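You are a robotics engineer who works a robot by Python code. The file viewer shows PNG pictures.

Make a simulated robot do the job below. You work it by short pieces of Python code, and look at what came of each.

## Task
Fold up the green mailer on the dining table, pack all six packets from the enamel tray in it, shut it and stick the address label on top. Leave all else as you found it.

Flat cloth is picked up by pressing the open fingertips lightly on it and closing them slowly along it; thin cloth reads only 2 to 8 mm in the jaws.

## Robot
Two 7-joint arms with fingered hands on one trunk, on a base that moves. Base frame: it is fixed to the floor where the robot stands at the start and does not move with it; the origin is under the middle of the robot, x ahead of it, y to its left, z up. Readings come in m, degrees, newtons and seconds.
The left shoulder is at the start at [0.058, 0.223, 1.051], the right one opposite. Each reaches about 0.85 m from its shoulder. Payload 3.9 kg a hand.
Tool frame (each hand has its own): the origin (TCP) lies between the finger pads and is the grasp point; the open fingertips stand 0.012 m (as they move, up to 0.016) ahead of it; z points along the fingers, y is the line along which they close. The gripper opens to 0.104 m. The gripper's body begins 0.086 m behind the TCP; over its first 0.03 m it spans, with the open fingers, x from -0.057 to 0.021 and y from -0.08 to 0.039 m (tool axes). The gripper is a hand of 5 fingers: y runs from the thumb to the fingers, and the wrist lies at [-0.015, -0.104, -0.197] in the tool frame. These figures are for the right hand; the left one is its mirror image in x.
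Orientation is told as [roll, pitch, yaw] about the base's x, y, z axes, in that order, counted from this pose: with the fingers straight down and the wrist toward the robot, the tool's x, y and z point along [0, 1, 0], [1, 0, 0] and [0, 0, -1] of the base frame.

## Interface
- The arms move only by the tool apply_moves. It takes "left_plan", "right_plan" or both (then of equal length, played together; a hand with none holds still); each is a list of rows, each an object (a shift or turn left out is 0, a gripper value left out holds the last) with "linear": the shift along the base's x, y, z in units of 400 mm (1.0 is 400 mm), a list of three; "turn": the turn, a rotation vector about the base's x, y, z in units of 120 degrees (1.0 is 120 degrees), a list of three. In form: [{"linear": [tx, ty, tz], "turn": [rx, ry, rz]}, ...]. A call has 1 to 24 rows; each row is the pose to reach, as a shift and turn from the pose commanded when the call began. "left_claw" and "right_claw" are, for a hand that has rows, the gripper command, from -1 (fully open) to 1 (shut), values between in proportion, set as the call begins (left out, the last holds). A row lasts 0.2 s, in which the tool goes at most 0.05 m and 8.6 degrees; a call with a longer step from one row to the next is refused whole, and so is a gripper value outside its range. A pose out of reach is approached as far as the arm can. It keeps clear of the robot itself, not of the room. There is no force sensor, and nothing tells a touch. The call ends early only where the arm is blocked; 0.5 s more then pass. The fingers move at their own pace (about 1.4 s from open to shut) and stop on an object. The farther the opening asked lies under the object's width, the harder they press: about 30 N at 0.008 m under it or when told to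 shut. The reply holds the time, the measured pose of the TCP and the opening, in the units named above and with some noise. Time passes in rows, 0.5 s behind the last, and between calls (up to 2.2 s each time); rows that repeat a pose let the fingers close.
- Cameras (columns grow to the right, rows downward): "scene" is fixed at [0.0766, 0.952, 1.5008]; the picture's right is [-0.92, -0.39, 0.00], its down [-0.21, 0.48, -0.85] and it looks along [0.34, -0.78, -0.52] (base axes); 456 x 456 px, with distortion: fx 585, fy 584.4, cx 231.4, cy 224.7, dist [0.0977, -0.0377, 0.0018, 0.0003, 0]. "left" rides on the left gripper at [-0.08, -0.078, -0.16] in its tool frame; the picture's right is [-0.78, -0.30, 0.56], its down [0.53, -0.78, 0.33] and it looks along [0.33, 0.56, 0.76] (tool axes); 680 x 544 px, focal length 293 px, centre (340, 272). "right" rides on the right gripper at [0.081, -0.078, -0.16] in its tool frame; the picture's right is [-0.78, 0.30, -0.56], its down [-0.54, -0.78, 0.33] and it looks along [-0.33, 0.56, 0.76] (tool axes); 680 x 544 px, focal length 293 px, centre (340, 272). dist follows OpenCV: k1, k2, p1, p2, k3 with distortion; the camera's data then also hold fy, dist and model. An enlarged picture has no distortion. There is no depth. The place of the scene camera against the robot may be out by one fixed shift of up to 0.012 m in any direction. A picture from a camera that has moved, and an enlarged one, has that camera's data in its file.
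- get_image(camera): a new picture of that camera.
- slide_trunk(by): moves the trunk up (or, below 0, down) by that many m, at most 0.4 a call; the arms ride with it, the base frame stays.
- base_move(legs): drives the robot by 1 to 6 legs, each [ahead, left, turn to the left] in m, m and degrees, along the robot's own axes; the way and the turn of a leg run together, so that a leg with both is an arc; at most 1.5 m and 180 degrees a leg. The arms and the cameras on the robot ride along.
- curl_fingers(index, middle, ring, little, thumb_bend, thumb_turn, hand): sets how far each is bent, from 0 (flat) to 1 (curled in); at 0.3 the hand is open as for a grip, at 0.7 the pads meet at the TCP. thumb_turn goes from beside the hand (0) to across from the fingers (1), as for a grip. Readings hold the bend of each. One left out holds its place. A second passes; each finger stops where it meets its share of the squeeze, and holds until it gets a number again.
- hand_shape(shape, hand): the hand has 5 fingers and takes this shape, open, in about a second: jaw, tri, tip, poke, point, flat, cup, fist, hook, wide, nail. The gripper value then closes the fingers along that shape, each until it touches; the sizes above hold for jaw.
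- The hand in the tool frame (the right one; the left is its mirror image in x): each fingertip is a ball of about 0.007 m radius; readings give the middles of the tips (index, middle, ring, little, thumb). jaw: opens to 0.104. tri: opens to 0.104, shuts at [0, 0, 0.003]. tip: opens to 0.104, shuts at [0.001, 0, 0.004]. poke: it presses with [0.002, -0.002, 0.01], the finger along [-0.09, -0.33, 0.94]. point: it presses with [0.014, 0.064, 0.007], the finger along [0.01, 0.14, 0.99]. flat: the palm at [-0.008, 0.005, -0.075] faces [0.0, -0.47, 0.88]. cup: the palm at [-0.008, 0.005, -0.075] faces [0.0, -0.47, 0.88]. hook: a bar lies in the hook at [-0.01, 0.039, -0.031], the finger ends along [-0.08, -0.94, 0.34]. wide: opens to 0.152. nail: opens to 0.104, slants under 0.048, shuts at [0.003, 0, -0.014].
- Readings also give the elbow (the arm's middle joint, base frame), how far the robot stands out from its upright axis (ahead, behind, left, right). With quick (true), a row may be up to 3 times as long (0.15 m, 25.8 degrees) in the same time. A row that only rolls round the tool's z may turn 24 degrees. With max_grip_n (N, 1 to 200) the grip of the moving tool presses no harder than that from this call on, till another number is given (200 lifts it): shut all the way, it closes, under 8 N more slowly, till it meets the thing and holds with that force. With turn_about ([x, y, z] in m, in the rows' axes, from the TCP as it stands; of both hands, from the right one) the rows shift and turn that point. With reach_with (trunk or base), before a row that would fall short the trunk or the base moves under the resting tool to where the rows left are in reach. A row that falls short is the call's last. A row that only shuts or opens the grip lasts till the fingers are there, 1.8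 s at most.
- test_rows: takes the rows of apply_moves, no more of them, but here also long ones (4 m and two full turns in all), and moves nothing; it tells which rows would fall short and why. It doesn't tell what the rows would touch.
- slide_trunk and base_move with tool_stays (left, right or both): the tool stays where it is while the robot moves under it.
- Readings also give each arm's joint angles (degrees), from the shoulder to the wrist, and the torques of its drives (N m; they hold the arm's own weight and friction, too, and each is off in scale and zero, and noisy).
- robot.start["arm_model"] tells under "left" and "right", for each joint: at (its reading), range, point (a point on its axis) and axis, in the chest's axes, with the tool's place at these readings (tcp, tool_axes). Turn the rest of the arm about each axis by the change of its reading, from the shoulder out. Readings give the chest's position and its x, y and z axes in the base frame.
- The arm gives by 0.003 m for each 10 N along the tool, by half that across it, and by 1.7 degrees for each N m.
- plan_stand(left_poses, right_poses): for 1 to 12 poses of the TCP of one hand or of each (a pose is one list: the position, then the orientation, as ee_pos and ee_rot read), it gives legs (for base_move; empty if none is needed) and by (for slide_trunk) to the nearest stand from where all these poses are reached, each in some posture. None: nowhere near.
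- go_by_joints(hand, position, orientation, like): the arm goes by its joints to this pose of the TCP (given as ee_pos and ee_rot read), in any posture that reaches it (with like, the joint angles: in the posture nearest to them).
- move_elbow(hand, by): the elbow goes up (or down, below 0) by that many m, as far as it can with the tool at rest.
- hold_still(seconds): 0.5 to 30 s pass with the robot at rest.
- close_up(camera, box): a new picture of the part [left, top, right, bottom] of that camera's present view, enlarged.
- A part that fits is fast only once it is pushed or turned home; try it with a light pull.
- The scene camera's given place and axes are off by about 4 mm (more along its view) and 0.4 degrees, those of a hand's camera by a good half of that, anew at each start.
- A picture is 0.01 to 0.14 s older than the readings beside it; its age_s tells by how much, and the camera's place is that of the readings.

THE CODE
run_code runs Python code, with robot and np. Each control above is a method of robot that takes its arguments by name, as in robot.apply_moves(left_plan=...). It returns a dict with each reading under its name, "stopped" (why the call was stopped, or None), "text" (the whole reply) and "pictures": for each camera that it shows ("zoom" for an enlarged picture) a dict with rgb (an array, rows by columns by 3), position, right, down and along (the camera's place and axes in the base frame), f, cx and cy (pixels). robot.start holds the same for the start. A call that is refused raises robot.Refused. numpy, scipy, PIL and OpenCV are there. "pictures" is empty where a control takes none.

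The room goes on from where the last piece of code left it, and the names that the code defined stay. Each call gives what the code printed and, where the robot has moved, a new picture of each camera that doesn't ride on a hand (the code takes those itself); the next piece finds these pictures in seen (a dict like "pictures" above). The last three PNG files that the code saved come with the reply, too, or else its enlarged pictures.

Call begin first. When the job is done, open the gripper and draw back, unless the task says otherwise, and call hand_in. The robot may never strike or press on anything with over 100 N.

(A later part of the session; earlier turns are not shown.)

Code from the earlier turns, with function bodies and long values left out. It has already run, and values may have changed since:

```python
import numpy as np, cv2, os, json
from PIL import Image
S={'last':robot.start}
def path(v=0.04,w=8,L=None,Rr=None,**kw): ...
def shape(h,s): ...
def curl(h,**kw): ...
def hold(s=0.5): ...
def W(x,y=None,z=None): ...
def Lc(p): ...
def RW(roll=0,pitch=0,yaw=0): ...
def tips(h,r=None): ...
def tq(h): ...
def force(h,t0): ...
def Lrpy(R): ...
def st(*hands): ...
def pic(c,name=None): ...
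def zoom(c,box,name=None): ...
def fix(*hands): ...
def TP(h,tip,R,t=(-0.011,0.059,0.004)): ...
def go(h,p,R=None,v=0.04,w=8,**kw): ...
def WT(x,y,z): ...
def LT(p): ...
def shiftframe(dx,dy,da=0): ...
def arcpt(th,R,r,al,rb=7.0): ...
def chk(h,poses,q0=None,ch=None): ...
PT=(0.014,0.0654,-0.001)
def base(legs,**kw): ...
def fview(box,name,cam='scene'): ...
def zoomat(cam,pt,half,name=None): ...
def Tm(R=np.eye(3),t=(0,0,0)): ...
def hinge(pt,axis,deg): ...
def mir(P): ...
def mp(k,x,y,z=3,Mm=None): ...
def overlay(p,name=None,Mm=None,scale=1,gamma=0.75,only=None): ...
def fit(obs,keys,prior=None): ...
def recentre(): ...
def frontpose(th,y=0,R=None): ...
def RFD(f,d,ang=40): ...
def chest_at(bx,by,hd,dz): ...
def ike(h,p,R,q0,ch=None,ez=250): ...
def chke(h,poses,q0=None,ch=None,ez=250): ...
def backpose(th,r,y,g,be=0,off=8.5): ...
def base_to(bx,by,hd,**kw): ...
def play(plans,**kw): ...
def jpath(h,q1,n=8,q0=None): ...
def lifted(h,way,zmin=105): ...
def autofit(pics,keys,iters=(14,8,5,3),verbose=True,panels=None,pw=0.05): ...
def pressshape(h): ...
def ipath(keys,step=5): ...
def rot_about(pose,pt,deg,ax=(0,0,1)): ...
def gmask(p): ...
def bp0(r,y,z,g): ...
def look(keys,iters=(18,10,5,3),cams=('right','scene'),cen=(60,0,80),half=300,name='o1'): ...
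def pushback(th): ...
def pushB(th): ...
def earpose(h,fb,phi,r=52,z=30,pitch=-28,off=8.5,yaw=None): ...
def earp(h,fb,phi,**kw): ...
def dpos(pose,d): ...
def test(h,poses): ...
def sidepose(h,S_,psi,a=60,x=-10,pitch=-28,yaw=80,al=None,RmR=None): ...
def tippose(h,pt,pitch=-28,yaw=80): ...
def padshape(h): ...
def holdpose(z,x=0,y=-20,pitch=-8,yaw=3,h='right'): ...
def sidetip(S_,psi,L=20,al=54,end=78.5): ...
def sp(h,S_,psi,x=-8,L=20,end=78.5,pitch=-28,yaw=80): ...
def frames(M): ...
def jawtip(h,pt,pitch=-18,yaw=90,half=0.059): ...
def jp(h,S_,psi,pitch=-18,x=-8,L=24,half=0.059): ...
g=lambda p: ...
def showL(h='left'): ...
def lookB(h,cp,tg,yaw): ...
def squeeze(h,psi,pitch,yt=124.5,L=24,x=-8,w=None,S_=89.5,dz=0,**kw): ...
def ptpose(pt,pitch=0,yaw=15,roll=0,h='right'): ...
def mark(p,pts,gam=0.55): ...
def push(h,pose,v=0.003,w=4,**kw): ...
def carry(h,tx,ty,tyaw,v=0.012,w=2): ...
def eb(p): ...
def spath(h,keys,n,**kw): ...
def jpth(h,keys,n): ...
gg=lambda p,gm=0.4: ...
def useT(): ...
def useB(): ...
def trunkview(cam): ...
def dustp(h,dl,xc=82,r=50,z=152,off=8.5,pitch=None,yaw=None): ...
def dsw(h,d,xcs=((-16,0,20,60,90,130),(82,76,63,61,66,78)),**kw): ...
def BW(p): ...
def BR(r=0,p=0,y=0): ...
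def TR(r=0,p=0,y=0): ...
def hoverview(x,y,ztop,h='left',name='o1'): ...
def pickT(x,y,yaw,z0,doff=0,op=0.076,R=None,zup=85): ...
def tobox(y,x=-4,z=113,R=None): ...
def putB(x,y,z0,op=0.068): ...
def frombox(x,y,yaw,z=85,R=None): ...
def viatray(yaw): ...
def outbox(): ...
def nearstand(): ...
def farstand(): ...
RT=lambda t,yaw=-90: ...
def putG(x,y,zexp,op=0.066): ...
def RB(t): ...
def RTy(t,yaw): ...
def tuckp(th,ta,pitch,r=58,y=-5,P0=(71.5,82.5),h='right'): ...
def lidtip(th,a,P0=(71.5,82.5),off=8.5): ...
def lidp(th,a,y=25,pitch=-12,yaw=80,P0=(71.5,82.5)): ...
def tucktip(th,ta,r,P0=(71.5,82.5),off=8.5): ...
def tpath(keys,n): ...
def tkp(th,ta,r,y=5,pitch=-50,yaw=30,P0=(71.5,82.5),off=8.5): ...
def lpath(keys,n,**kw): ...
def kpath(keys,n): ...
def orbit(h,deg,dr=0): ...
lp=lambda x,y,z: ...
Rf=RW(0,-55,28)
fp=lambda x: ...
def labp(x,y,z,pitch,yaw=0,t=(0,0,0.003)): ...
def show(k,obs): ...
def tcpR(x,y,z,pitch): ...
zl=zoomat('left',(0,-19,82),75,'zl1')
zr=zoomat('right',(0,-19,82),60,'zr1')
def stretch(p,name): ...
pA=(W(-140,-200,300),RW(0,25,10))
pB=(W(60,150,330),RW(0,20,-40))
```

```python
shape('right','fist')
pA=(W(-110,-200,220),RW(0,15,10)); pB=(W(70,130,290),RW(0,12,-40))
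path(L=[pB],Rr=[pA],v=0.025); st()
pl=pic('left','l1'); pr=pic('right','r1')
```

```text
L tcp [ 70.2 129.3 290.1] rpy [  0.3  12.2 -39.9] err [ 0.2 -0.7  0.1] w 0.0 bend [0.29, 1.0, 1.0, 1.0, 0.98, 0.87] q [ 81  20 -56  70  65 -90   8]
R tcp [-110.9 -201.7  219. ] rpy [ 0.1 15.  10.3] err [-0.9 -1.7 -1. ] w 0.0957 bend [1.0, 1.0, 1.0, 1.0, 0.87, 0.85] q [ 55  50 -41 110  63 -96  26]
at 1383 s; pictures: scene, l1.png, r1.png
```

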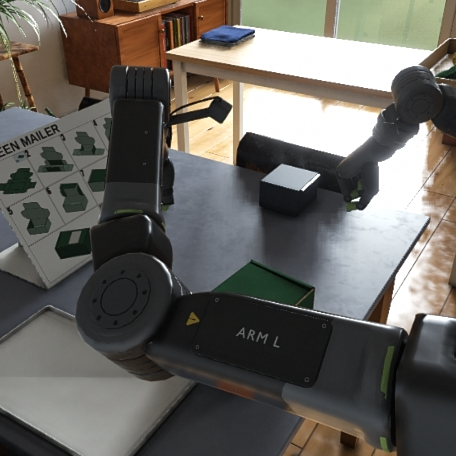

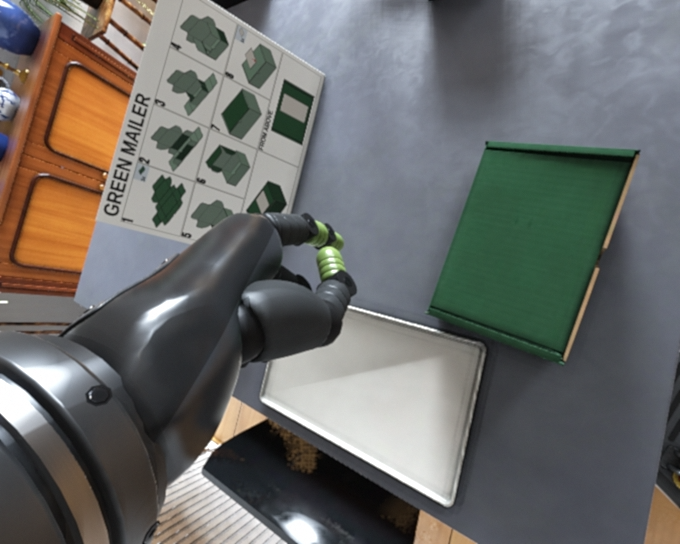

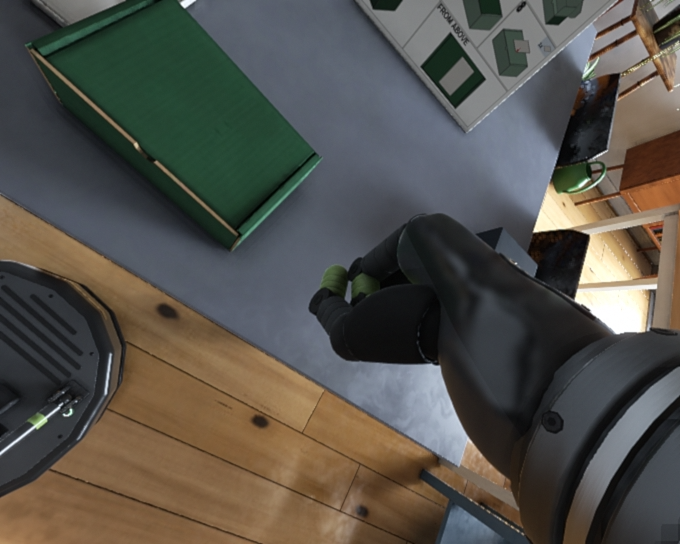

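```python
print(Lrpy(Rf))
Rn=RW(0,-48,10); npz=lambda x,y,z,R=None:(TP('right',(x,y,z),Rn if R is None else R,PT),Rn if R is None else R)
chk('right',[(W(-130,-150,200),RW(0,-20,10)),npz(-110,-1,130),npz(-100,-1,78),npz(-75,-1,78),npz(-60,-1,135)],S['last']['right_joint angles'])
chk('left',[lp(76,0,130),lp(76,0,88)],S['last']['left_joint angles'])
p,R=npz(-76,-1,78)
for t in [(0,-0.052,-0.06),(0,-0.08,-0.086),(0,-0.08,-0.116),(0.081,-0.078,-0.16),(-0.015,-0.104,-0.197),(0.0185,0.0336,-0.027),(-0.01,-0.009,-0.052)]: print(t,Lc(p+R@np.array(t)),LT(p+R@np.array(t)))
```

```text
[  0. -55.  28.]
   [-130. -150.  200.] [ 21.  57. -29. 136.  28. -63.  42.] 8 0.0 elbow [-495.7 -399.7  264.5]
   [-149.9  -22.3   80.7] [-20.  11. -22. 120. -35. -13.  37.] 24 0.0 elbow [-649.4 -166.1  127. ]
   [-139.9  -22.3   28.7] [-20.   5. -17. 109. -37.  -2.  35.] 28 0.0 elbow [-645.5 -132.2  122.6]
   [-114.9  -22.3   28.7] [-16.   5. -18. 106. -36.  -3.  36.] 28 0.0 elbow [-620.4 -137.1  115.4]
   [-99.9 -22.3  85.7] [-10.  12. -24. 114. -30. -17.  35.] 30 0.0 elbow [-595.7 -174.1  114.1]
   [ 78.8  65.2 115.4] [ 60.  14. -46.  52.  84. -64. -57.] 37 0.0 elbow [-198.3  351.5  275. ]
   [78.8 65.2 73.4] [ 58.  12. -45.  46.  84. -62. -63.] 35 0.0 elbow [-203.8  339.9  263.7]
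(0, -0.052, -0.06) [-194.1  -36.    30.2] [-223.7  154.3   30.2]
(0, -0.08, -0.086) [-231.6  -42.7   26.8] [-261.7  152.1   26.8]
(0, -0.08, -0.116) [-253.5  -46.5   46.9] [-284.   150.8   46.9]
(0.081, -0.078, -0.16) [-298.5   27.8   77.8] [-320.   229.9   77.8]
(-0.015, -0.104, -0.197) [-326.   -74.5   83.3] [-359.2  131.4   83.3]
(0.0185, 0.0336, -0.027) [-116.8   -3.6   71.8] [-143.1  177.5   71.8]
(-0.01, -0.009, -0.052) [-158.2  -39.9   56.8] [-188.5  146.3   56.8]
at 1383 s; pictures: none, as the robot has not moved
```

```python
Rn=RW(0,-52,28)
chk('right',[(W(-110,-170,180),RW(0,-20,20)),npz(-105,-30,140),npz(-100,-1,78),npz(-75,-1,78),npz(-60,-1,135)],S['last']['right_joint angles'])
p,R=npz(-76,-1,78)
for t in [(0,-0.052,-0.06),(0,-0.08,-0.086),(0,-0.08,-0.116),(0.081,-0.078,-0.16),(-0.015,-0.104,-0.197),(0.0185,0.0336,-0.027),(-0.01,-0.009,-0.052)]: print(t,Lc(p+R@np.array(t)),LT(p+R@np.array(t)))
test('right',[(W(-110,-170,180),RW(0,-20,20)),npz(-105,-30,140),npz(-100,-1,78)])
```

```text
[-110. -170.  180.] [ 20.  61. -27. 126.  43. -47.  24.] 18 0.0 elbow [-506.8 -410.6  281. ]
   [-133.3  -60.9   87.8] [ -8.  37. -27. 113.  24.   4.   3.] 31 0.0 elbow [-590.1 -309.1  168.4]
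   [-128.3  -31.9   25.8] [ -5.  31. -33. 101.  21.  11.   1.] 43 0.0 elbow [-576.8 -277.8  146.8]
   [-103.3  -31.9   25.8] [ -0.  30. -35.  97.  21.  11.   2.] 47 0.0 elbow [-553.3 -276.5  144.1]
   [-88.3 -31.9  82.8] [  1.  31. -32. 106.  22.   0.   4.] 38 0.0 elbow [-546.  -282.3  147.1]
(0, -0.052, -0.06) [-174.3  -69.1   21.8] [-207.9  119.1   21.8]
(0, -0.08, -0.086) [-207.6  -86.8   15.8] [-243.1  105.4   15.8]
(0, -0.08, -0.116) [-228.5  -97.9   34.2] [-265.1   96.8   34.2]
(0.081, -0.078, -0.16) [-296.   -42.1   62.9] [-325.7  160.1   62.9]
(-0.015, -0.104, -0.197) [-290.8 -148.1   65.2] [-332.9   54.3   65.2]
(0.0185, 0.0336, -0.027) [-113.5  -15.8   68.9] [-141.3  164.9   68.9]
(-0.01, -0.009, -0.052) [-140.7  -62.6   50.8] [-173.7  121.7   50.8]
every row is in reach
at 1383 s; pictures: scene
```

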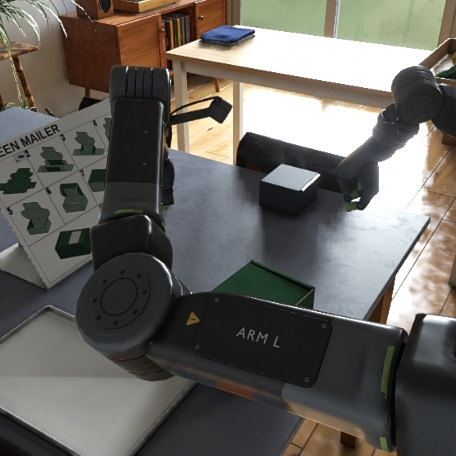

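```python
Rn=RW(0,-45,22)
shape('right','point')
path(L=[lp(76,0,135)],Rr=[(W(-115,-170,180),RW(0,-20,20))],v=0.025)
path(Rr=[npz(-110,-30,140),npz(-98,-1,80)],v=0.015); fix('right','left'); st(); print(tips('right')[0],tips('left')[0])
zr=zoomat('right',(-76,-1,78),35,'zr1'); zl=zoomat('left',(-76,-1,78),35,'zl1'); zs=zoomat('scene',(-76,-1,78),60,'zs1')
```

```text
L tcp [ 80.3  63.4 120.5] rpy [  0.1 -12.1 -80.1] err [ 1.5 -1.8  0.1] w 0.0 bend [0.29, 1.0, 1.0, 1.0, 0.98, 0.87] q [ 61  15 -48  53  86 -63 -56]
R tcp [-134.8  -31.    33. ] rpy [  0. -45.  22.] err [ 0.2  0.1 -0. ] w 0.0 bend [0.28, 1.0, 1.0, 1.0, 0.98, 0.87] q [-11  25 -27 110 -12  -5  28]
[-98.9  -1.6  77.3] [ 77.1   1.4 132.9]
at 1392 s; pictures: scene, zr1.png, zl1.png, zs1.png
```

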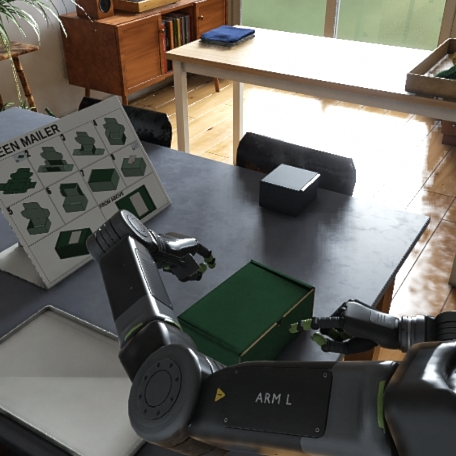

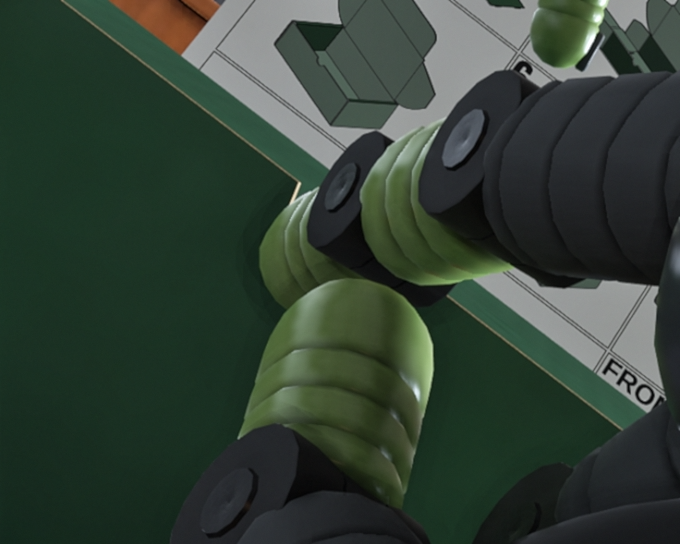

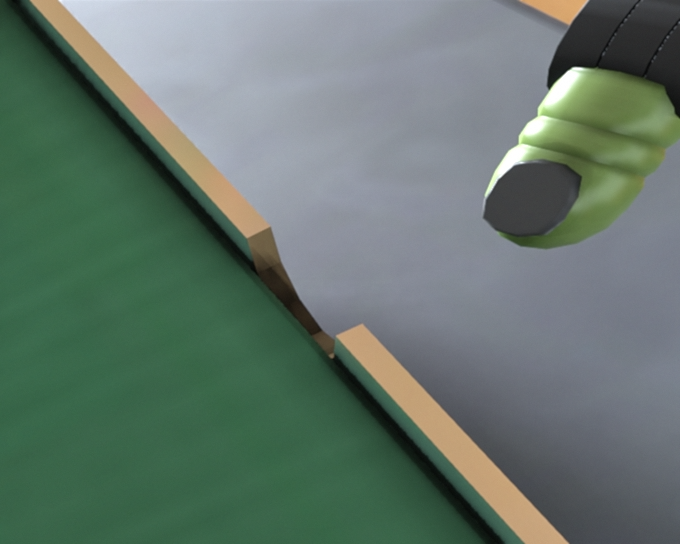

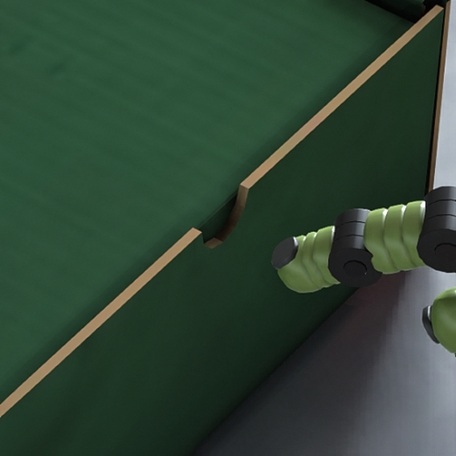

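```python
path(Rr=[npz(-110,-1,90)],v=0.01)
curl('right',index=0.12); hold(1); PN=np.array(S['last']['right_fingertips'][0]); print(PN,tips('right')[0])
Rn=RW(0,-40,20); npz=lambda x,y,z,R=None:(TP('right',(x,y,z),Rn if R is None else R,PN),Rn if R is None else R)
p,R=npz(-76,-1,78)
for t in [(0,-0.052,-0.06),(0,-0.08,-0.086),(0.081,-0.078,-0.16),(0.0185,0.0336,-0.027),(-0.01,-0.009,-0.052)]: print(t,Lc(p+R@np.array(t)))
path(Rr=[npz(-92,-1.5,79)],v=0.008); fix('right'); print(tips('right')[0])
zr=zoomat('right',(-76,-1,78),35,'zr1'); zl=zoomat('left',(-76,-1,78),35,'zl1'); zs=zoomat('scene',(-76,-1,78),60,'zs1')
```

```text
[ 0.0087  0.0807 -0.0094] [-103.1   -4.2  106. ]
(0, -0.052, -0.06) [-199.1  -55.1   31.5]
(0, -0.08, -0.086) [-235.   -68.1   33.4]
(0.081, -0.078, -0.16) [-305.9   -7.7   91.4]
(0.0185, 0.0336, -0.027) [-123.9   -8.    61.2]
(-0.01, -0.009, -0.052) [-159.9  -51.4   53. ]
[-90.8  -2.1  82.3]
at 1397 s; pictures: scene, zr1.png, zl1.png, zs1.png
```

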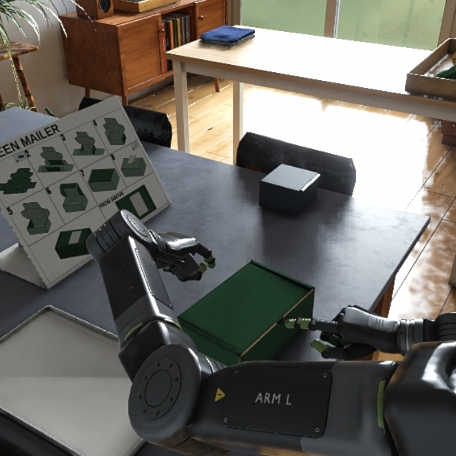

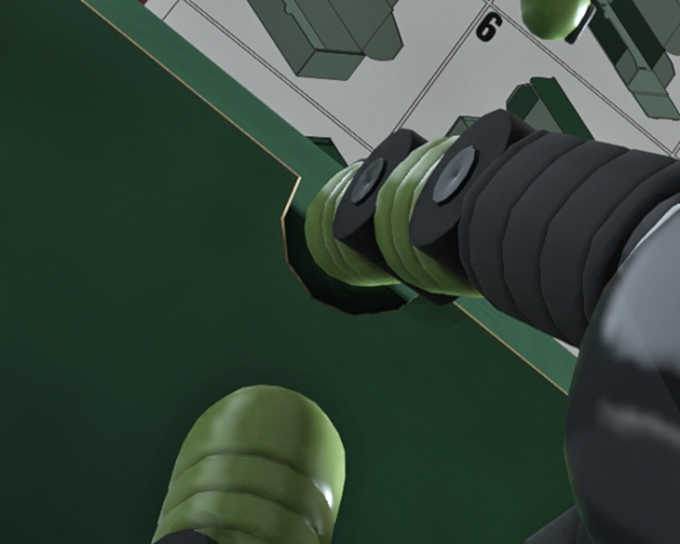

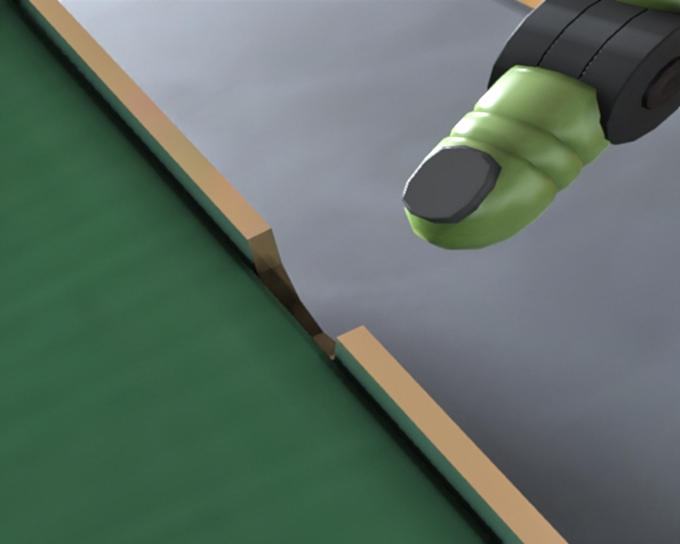

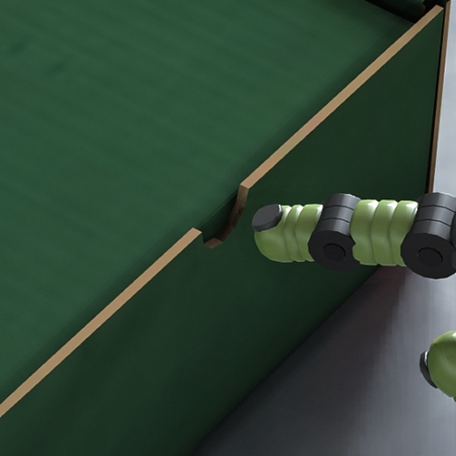

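```python
path(L=[lp(74,0,100)],v=0.01); fix('left'); tL=tq('left'); print(tips('left')[0])
for z in (94,90,87):
    push('left',lp(74,0,z),v=0.003); print(z,tips('left')[0],force('left',tL))
hold(0.5); PN=np.array(S['last']['right_fingertips'][0]); print(PN)
path(Rr=[npz(-88,-1.5,78.5)],v=0.003); fix('right'); tR=tq('right'); print(tips('right')[0])
for x in (-82,-78,-75):
    push('right',npz(x,-1.5,78.5),v=0.002); print(x,tips('right')[0],force('right',tR),force('left',tL))
zr=zoomat('right',(-76,-1,78),30,'zr1'); zl=zoomat('left',(-76,-1,78),30,'zl1'); zs=zoomat('scene',(-76,-1,78),60,'zs1')
```

```text
[74.2  4.5 97.3]
94 [73.4  3.  91.8] [-0.1  0.2 -0.1]
90 [73.6  1.9 88.4] [0.  1.4 2.4]
87 [72.5  1.6 87. ] [0.5 0.4 1.8]
[ 0.009   0.0814 -0.0098]
[-87.3  -1.8  77.8]
-82 [-81.1  -1.6  78.1] [-2.3 -1.2  1. ] [ 1.8 -0.8  2.5]
-78 [-77.   -0.5  78.5] [-0.3  0.4  0.3] [ 2.3 -1.3  1.7]
-75 [-75.2  -1.7  78.8] [-4.7 -0.2  0.7] [ 1.7 -1.4  2.6]
at 1405 s; pictures: scene, zr1.png, zl1.png, zs1.png
```

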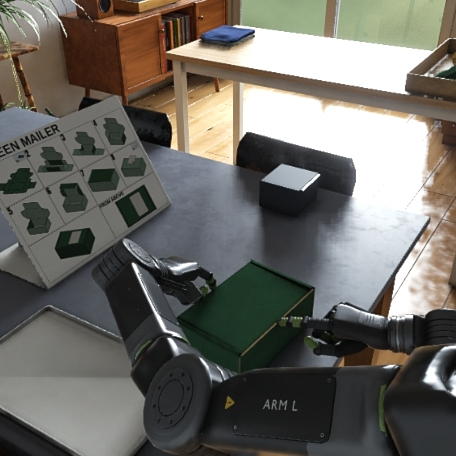

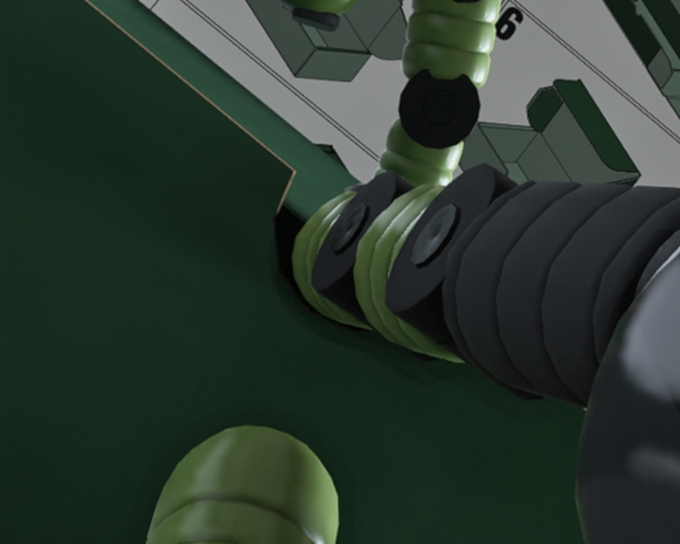

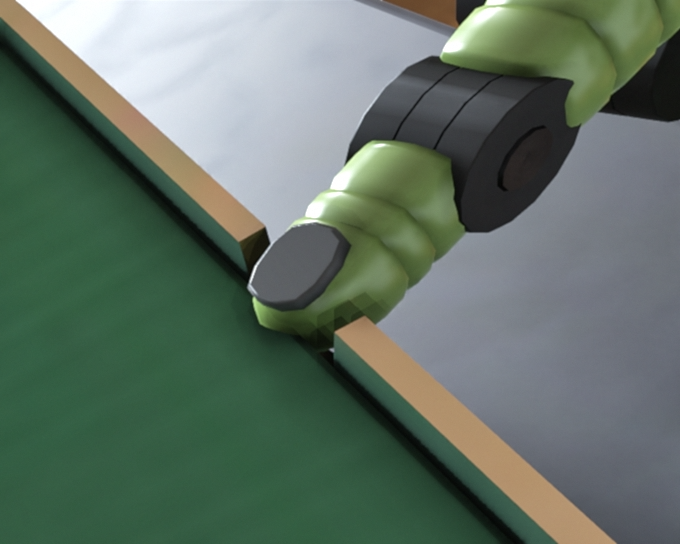

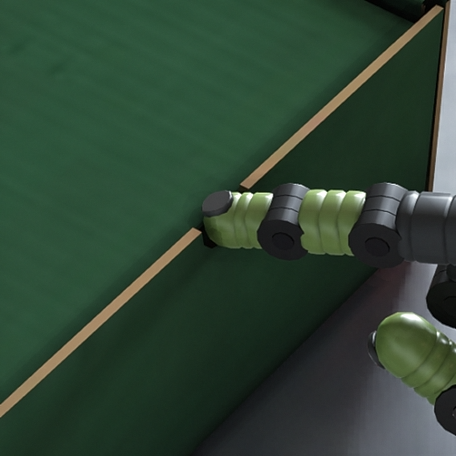

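```python
push('left',lp(74,0,84.5),v=0.002); print(tips('left')[0],force('left',tL))
push('right',npz(-74.5,-1.5,76.5),v=0.002); print(tips('right')[0],force('right',tR))
for x,z in ((-73,77),(-73,81),(-73,85)):
    push('right',npz(x,-1.5,z),v=0.0015); print(x,z,tips('right')[0],force('right',tR),force('left',tL))
zr=zoomat('right',(-76,-1,78),30,'zr1'); zl=zoomat('left',(-76,-1,78),30,'zl1'); zs=zoomat('scene',(-76,-1,78),60,'zs1')
```

```text
[73.8  3.2 86.1] [2.2 0.6 6.5]
[-74.6  -2.6  79.1] [-4.7 -0.6  1.7]
-73 77 [-74.9  -1.5  79. ] [-5.5 -1.   2.7] [ 3.4 -0.3  4.7]
-73 81 [-72.6  -0.1  80.9] [-4.  -0.1  1.7] [ 3.2 -0.4  5.7]
-73 85 [-70.1  -1.2  84.2] [-1.2  0.5  0.4] [ 2.8 -0.4  5.8]
at 1410 s; pictures: scene, zr1.png, zl1.png, zs1.png
```

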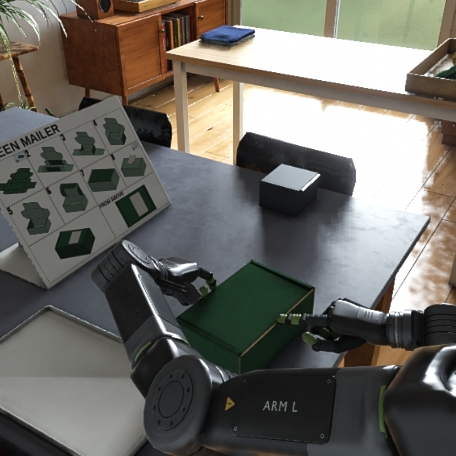

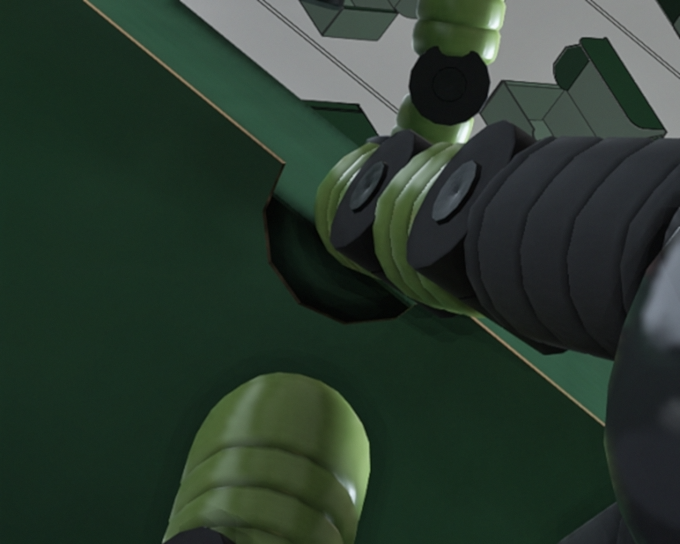

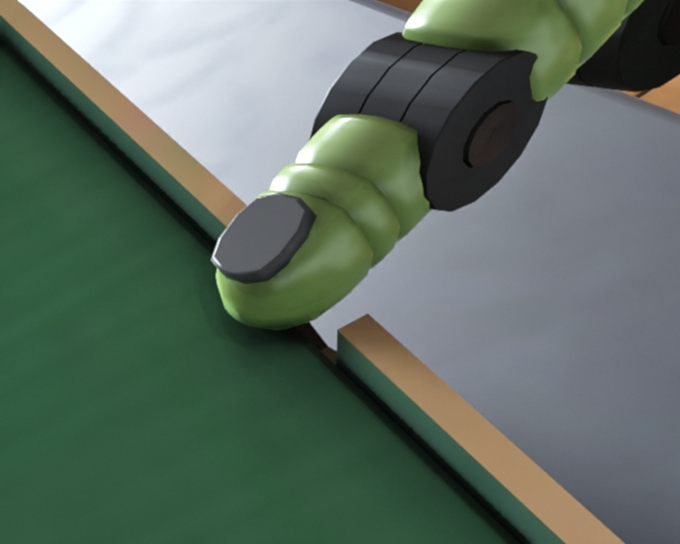

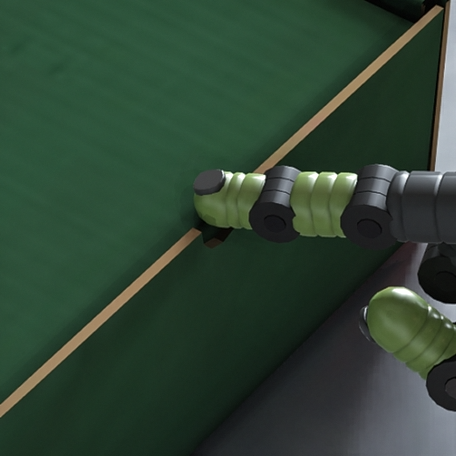

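```python
push('right',npz(-76,-1.5,88),v=0.004); path(Rr=[npz(-95,-1.5,86)],v=0.006)
push('left',lp(74,0,100),v=0.005); print(tips('left'))
path(L=[lp(90,-2,100),lp(90,-2,76)],v=0.008); fix('left'); print(tips('left')); tL=tq('left')
for x in (85,82,80):
    push('left',lp(x,-2,76),v=0.002); print(x,tips('left')[0],force('left',tL))
Rq=lambda pt:RW(0,pt,18)
chk('right',[npz(-90,-1.5,79,Rq(-18)),npz(-75,-1.5,79,Rq(-35)),npz(-75,-1.5,79,Rq(-50))],S['last']['right_joint angles'])
path(Rr=[npz(-90,-1.5,79,Rq(-18))],v=0.006,w=4); fix('right'); print(tips('right')[0])
zr=zoomat('right',(-76,-1,78),30,'zr1'); zl=zoomat('left',(-76,-1,78),30,'zl1'); zs=zoomat('scene',(0,-1,78),130,'zs1')
```

```text
[[ 71.6   5.   96. ]
 [ 81.9  86.2 139. ]
 [ 96.4  93.7 142.7]
 [108.3  96.5 147.1]
 [ 64.1  40.3 116.9]]
[[ 89.6   1.8  74.3]
 [ 98.6  84.2 117. ]
 [113.1  91.8 120.6]
 [125.   94.6 125.1]
 [ 81.   38.2  95. ]]
85 [84.9  2.4 74.7] [ 1.7 -0.8  0.4]
82 [82.   2.3 74.2] [ 1.4 -0.   2. ]
80 [79.2  1.9 75.6] [-0.1 -0.6  3.4]
   [-158.   -33.    44.5] [  0.  28. -33. 124.   4. -53.  22.] 20 0.0 elbow [-549.  -267.   138.3]
   [-130.3  -28.9   24.3] [ -8.  23. -28. 113.  -6. -23.  22.] 31 0.0 elbow [-588.6 -234.1  127.9]
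   [-114.8  -23.9   10.3] [-12.  14. -22. 100.  -9.   5.  17.] 37 0.0 elbow [-603.3 -187.8  117.2]
[-90.3  -1.6  76.6]
at 1420 s; pictures: scene, zr1.png, zl1.png, zs1.png
```

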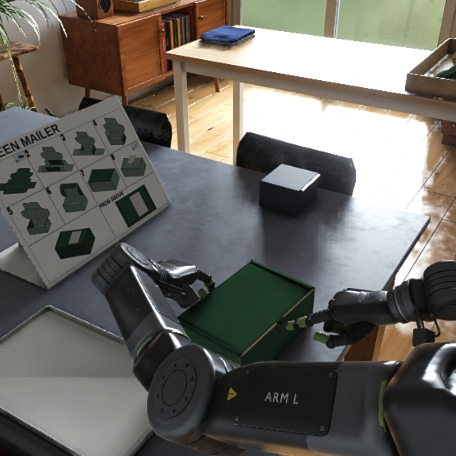

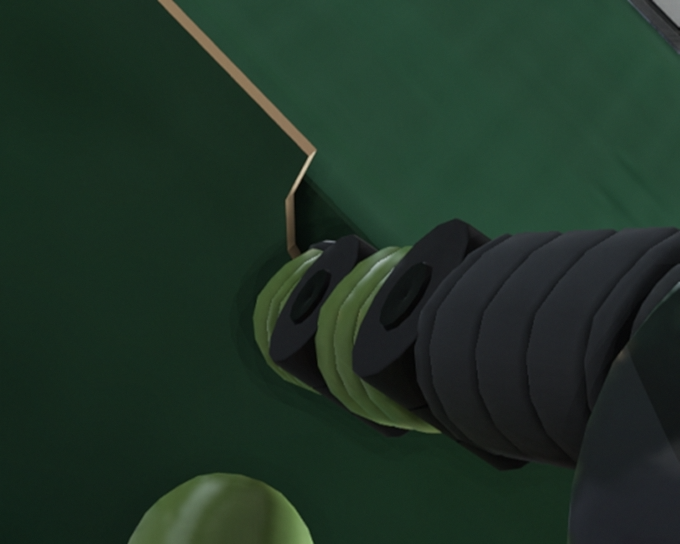

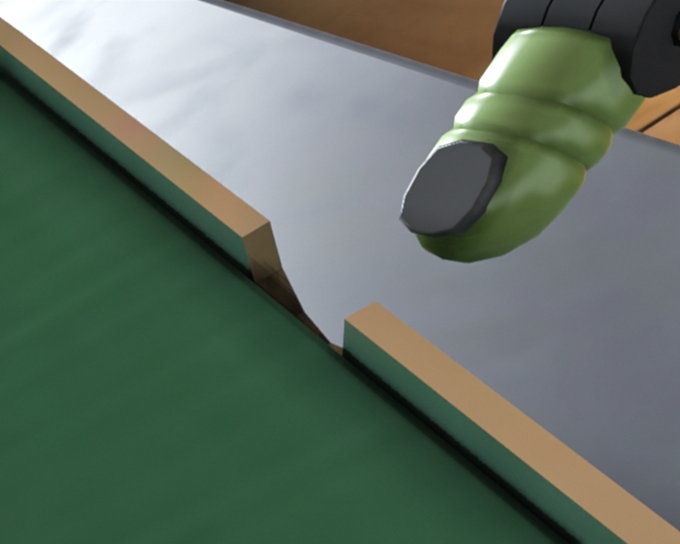

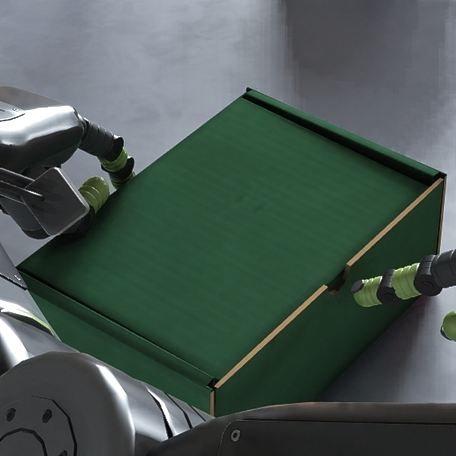

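```python
hold(0.5); PN=np.array(S['last']['right_fingertips'][0]); print(PN)
path(Rr=[npz(-88,-1.5,81,Rq(-20))],v=0.003); fix('right'); tR=tq('right'); tL=tq('left'); print(tips('right')[0])
for x,z in ((-80,80.5),(-77,78),(-75,76),(-72,75.5),(-70,75.5)):
    push('right',npz(x,-1.5,z,Rq(-20)),v=0.002); print(x,z,tips('right')[0],force('right',tR),tips('left')[0],force('left',tL))
zr=zoomat('right',(-76,-1,78),30,'zr1'); zl=zoomat('left',(-76,-1,78),30,'zl1'); zs=zoomat('scene',(0,-1,78),130,'zs1')
```

```text
[ 0.0092  0.0803 -0.0086]
[-88.2  -2.6  83.6]
-80 80.5 [-79.3  -0.5  82.3] [-0.4 -0.   0.2] [79.2  1.8 75.7] [-0.4  0.3 -0. ]
-77 78 [-77.5  -0.5  79.3] [-1.2  0.1  0.9] [79.2  1.8 75.7] [-1.1  1.1  0.8]
-75 76 [-76.1   0.3  78.5] [-1.9  0.3  1.7] [79.1  1.8 75.7] [ 0.2  0.4 -0.8]
-72 75.5 [-73.2   1.3  79.1] [-3.   0.5  2.1] [80.2  2.  76.2] [ 1.6  1.  -1.5]
-70 75.5 [-71.6   0.   77.6] [-5.  -0.   3.1] [79.3  1.2 76.7] [ 2.6  1.5 -0.1]
at 1426 s; pictures: scene, zr1.png, zl1.png, zs1.png
```

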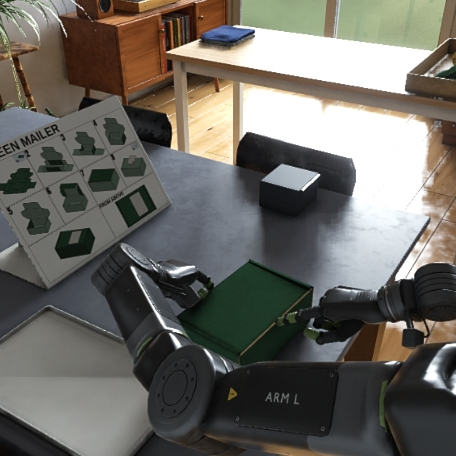

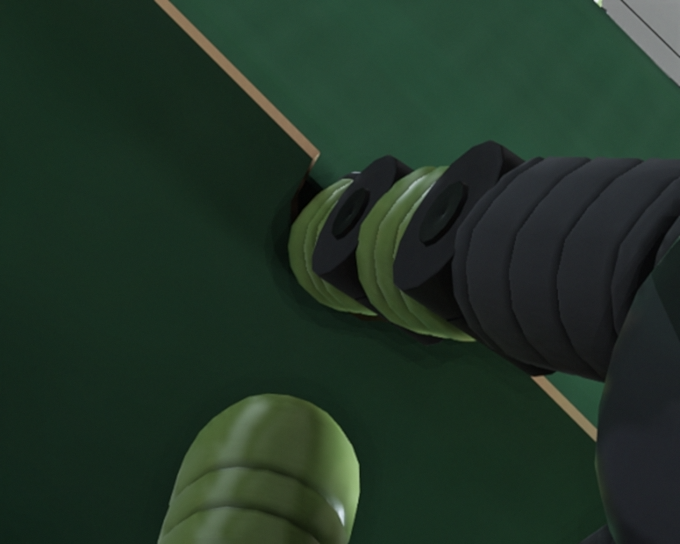

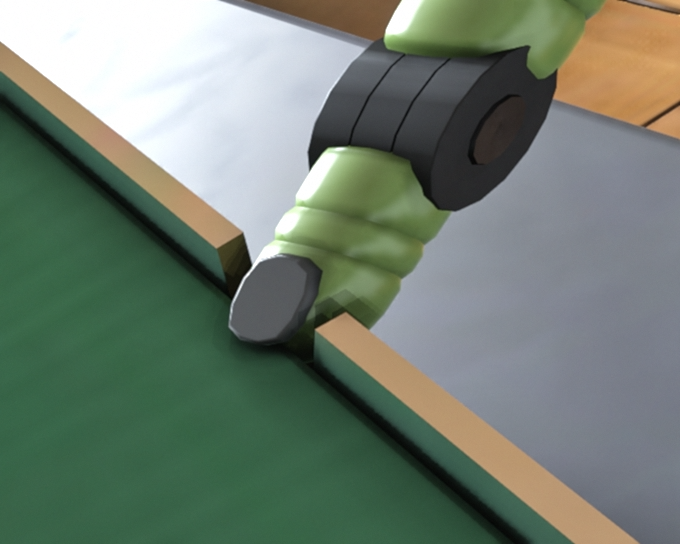

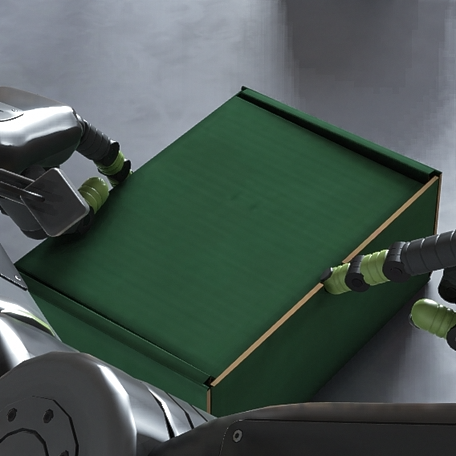

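```python
push('left',lp(77,-2,76),v=0.002)
push('right',npz(-68,-1.5,75.5,Rq(-20)),v=0.002); print(tips('right')[0],force('right',tR),tips('left')[0],force('left',tL))
ps=[npz(-68,-1.5,75.5+0.05*(-20-a),Rq(a)) for a in np.arange(-21,-35.1,-1.4)]
play({'right':ps}); print(tips('right')[0],force('right',tR),tips('left')[0],force('left',tL)); st('right')
zr=zoomat('right',(-72,-1,78),30,'zr1'); zl=zoomat('left',(-72,-1,78),30,'zl1'); zs=zoomat('scene',(0,-1,78),130,'zs1')
```

```text
[-71.6  -0.1  76.8] [-6.3 -0.7  6.6] [79.2  2.3 77.3] [ 6.6  0.7 -2.4]
[-71.9   0.8  76.1] [-2.4 -1.1  2.4] [78.6  1.7 77.7] [ 7.5  0.1 -2.4]
R tcp [-124.3  -27.6   24.8] rpy [  0.2 -36.   17.9] err [-1.3  1.4  1.7] w 0.0366 bend [0.15, 1.0, 1.0, 1.0, 0.98, 0.87] q [ -6  24 -30 112 -12 -22  30]
at 1430 s; pictures: scene, zr1.png, zl1.png, zs1.png
```

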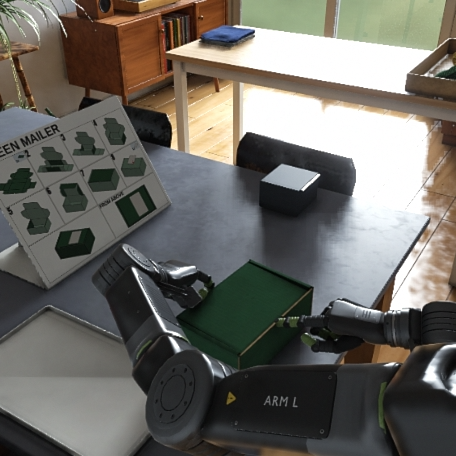

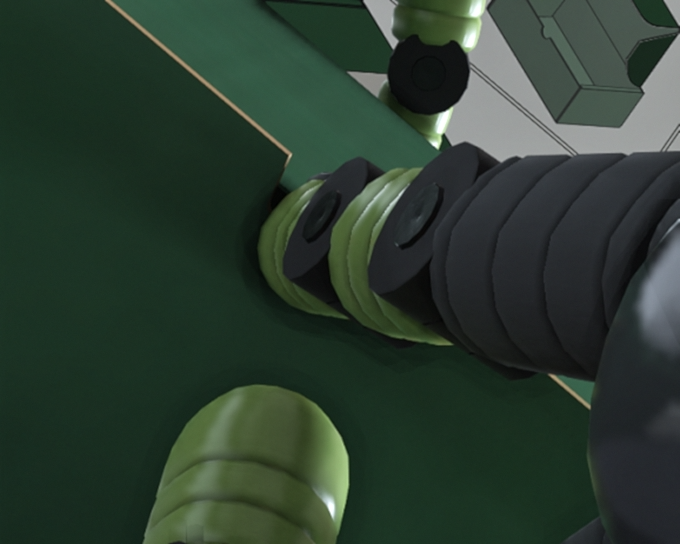

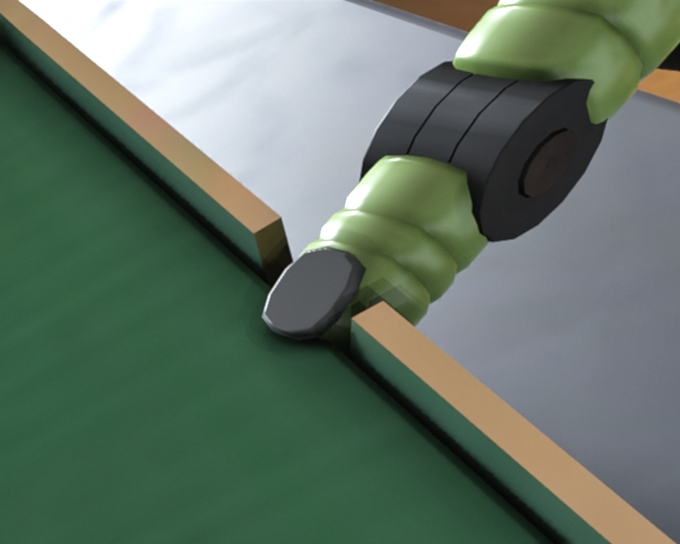

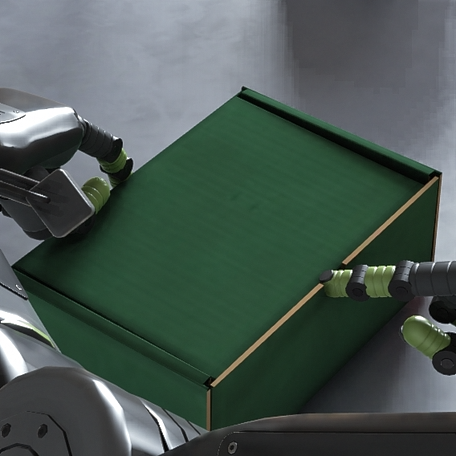

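```python
ps=[npz(-67.5,-1.5,76.3+(-35-a)*0.45,Rq(a)) for a in np.arange(-36,-45.1,-1)]
play({'right':ps}); print(tips('right')[0],force('right',tR),tips('left')[0],force('left',tL)); st('right')
zr=zoomat('right',(-72,-1,78),30,'zr1'); zl=zoomat('left',(-72,-1,78),30,'zl1'); zs=zoomat('scene',(0,-1,78),130,'zs1')
```

```text
[-71.6   1.9  76. ] [-2.2 -3.8  2.2] [78.7  1.9 77.7] [ 7.3  0.5 -1.8]
R tcp [-114.3  -25.9   18. ] rpy [ -0.2 -45.5  18.5] err [-1.4 -0.   0.1] w 0.0352 bend [0.17, 1.0, 1.0, 1.0, 0.98, 0.87] q [-10  18 -25 105 -18  -5  28]
at 1433 s; pictures: scene, zr1.png, zl1.png, zs1.png
```

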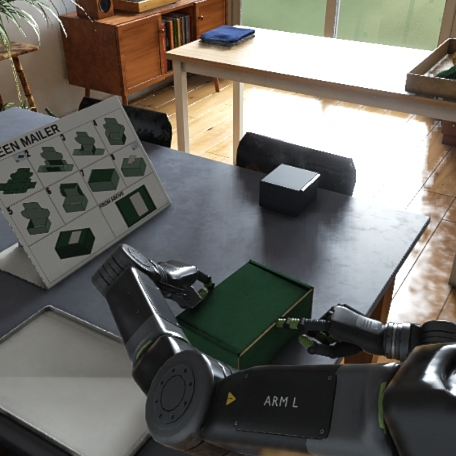

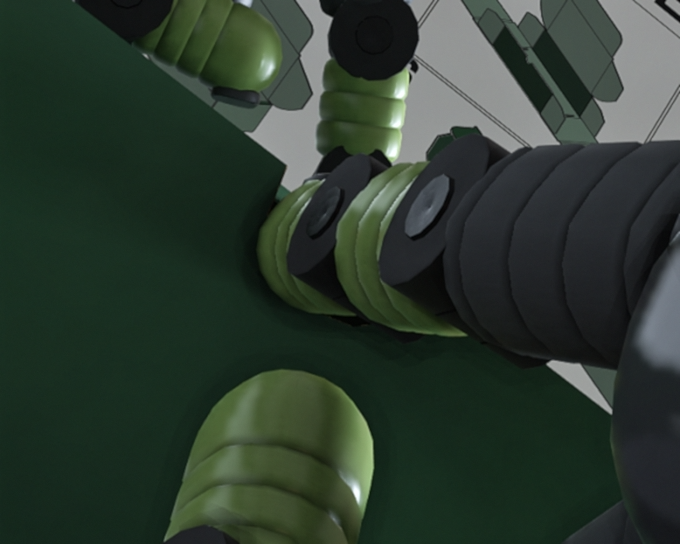

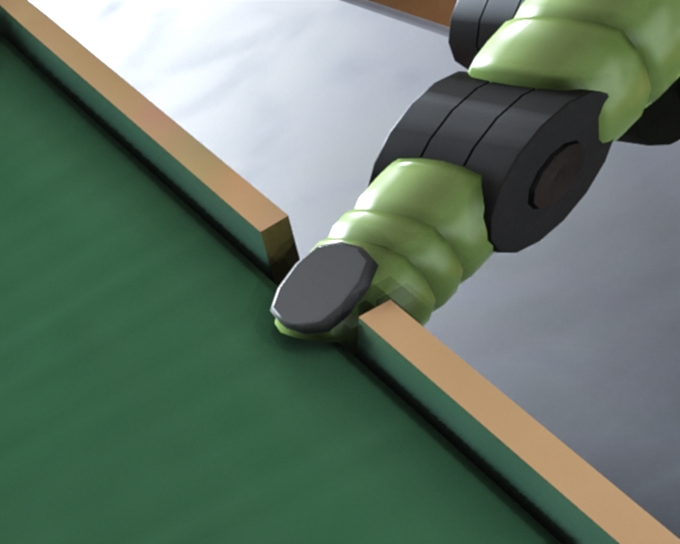

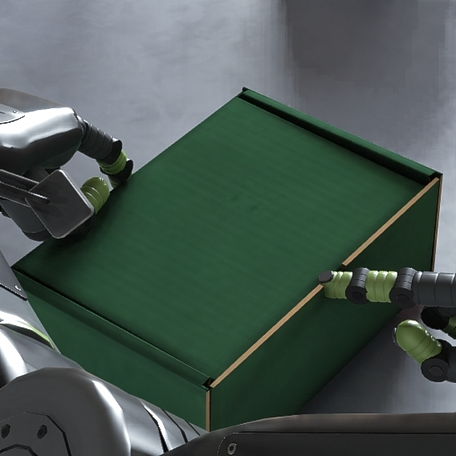

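```python
tR2=tq('right')
for z in (83,85.5,88):
    push('right',npz(-67,-1.5,z,Rq(-45)),v=0.0012); print(z,tips('right')[0],force('right',tR2),S['last']['right_bend'][0],tips('left')[0],force('left',tL))
zr=zoomat('right',(-72,-1,78),30,'zr1'); zl=zoomat('left',(-72,-1,78),30,'zl1'); zs=zoomat('scene',(0,-1,60),150,'zs1')
```

```text
83 [-71.2   2.7  77.2] [ 0.4  0.3 -0.1] 0.18 [78.7  2.8 76.1] [ 6.6  1.2 -1.2]
85.5 [-73.3   2.5  78.4] [ 1.2  0.8 -1.1] 0.19 [78.6  2.6 76.3] [ 7.1  0.3 -2.2]
88 [-72.2   3.1  78.2] [ 3.4  1.8 -2. ] 0.21 [78.1  2.6 76. ] [ 5.3 -0.1 -1.8]
at 1436 s; pictures: scene, zr1.png, zl1.png, zs1.png
```

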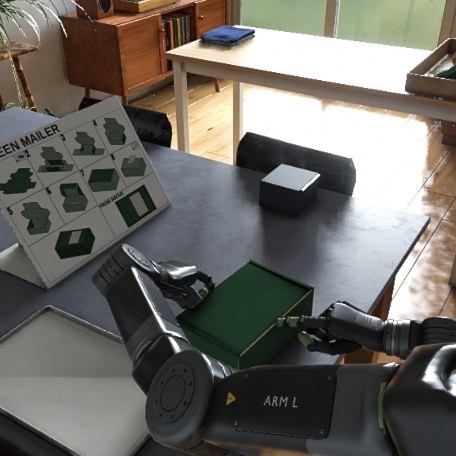

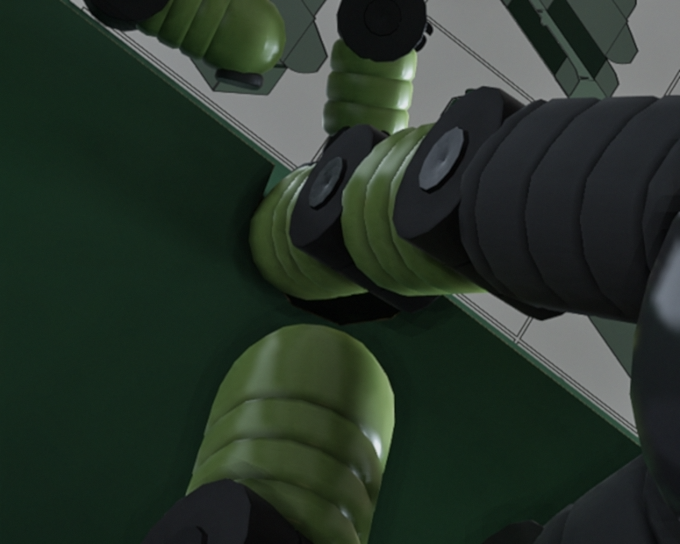

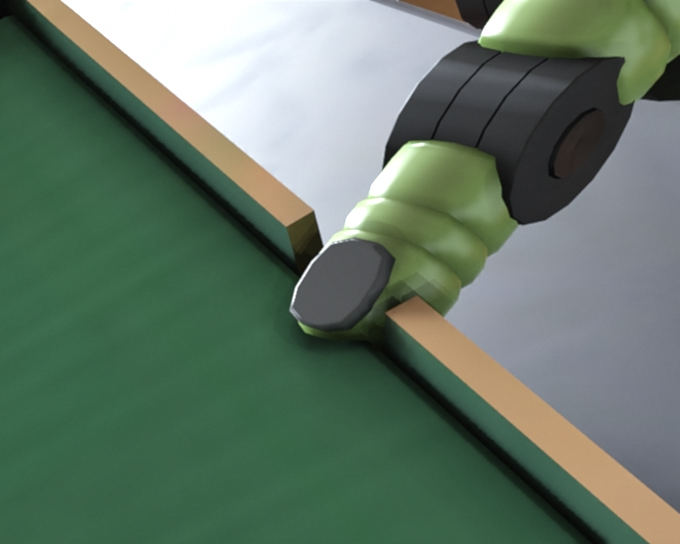

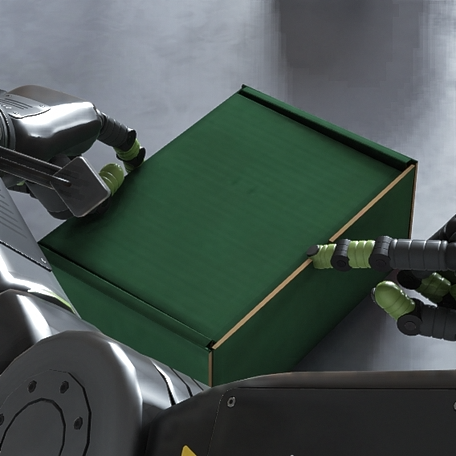

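```python
push('right',npz(-66,-1.5,87,Rq(-45)),v=0.0012,max_grip_n=200); print(tips('right')[0],force('right',tR2),S['last']['right_bend'][0],force('left',tL))
curl('right',index=0.10); hold(0.6); print(tips('right')[0],force('right',tR2),S['last']['right_bend'][0],force('left',tL))
zr=zoomat('right',(-72,-1,80),30,'zr1'); zl=zoomat('left',(-72,-1,80),30,'zl1'); zs=zoomat('scene',(0,-1,60),150,'zs1')
```

```text
[-71.9   3.3  78.3] [ 1.8  0.9 -1.6] 0.21 [ 5.9  0.1 -2.2]
[-66.    2.9  91.5] [ 6.4  2.3 -2.1] 0.1 [ 2.5 -0.1 -1. ]
at 1439 s; pictures: scene, zr1.png, zl1.png, zs1.png
```

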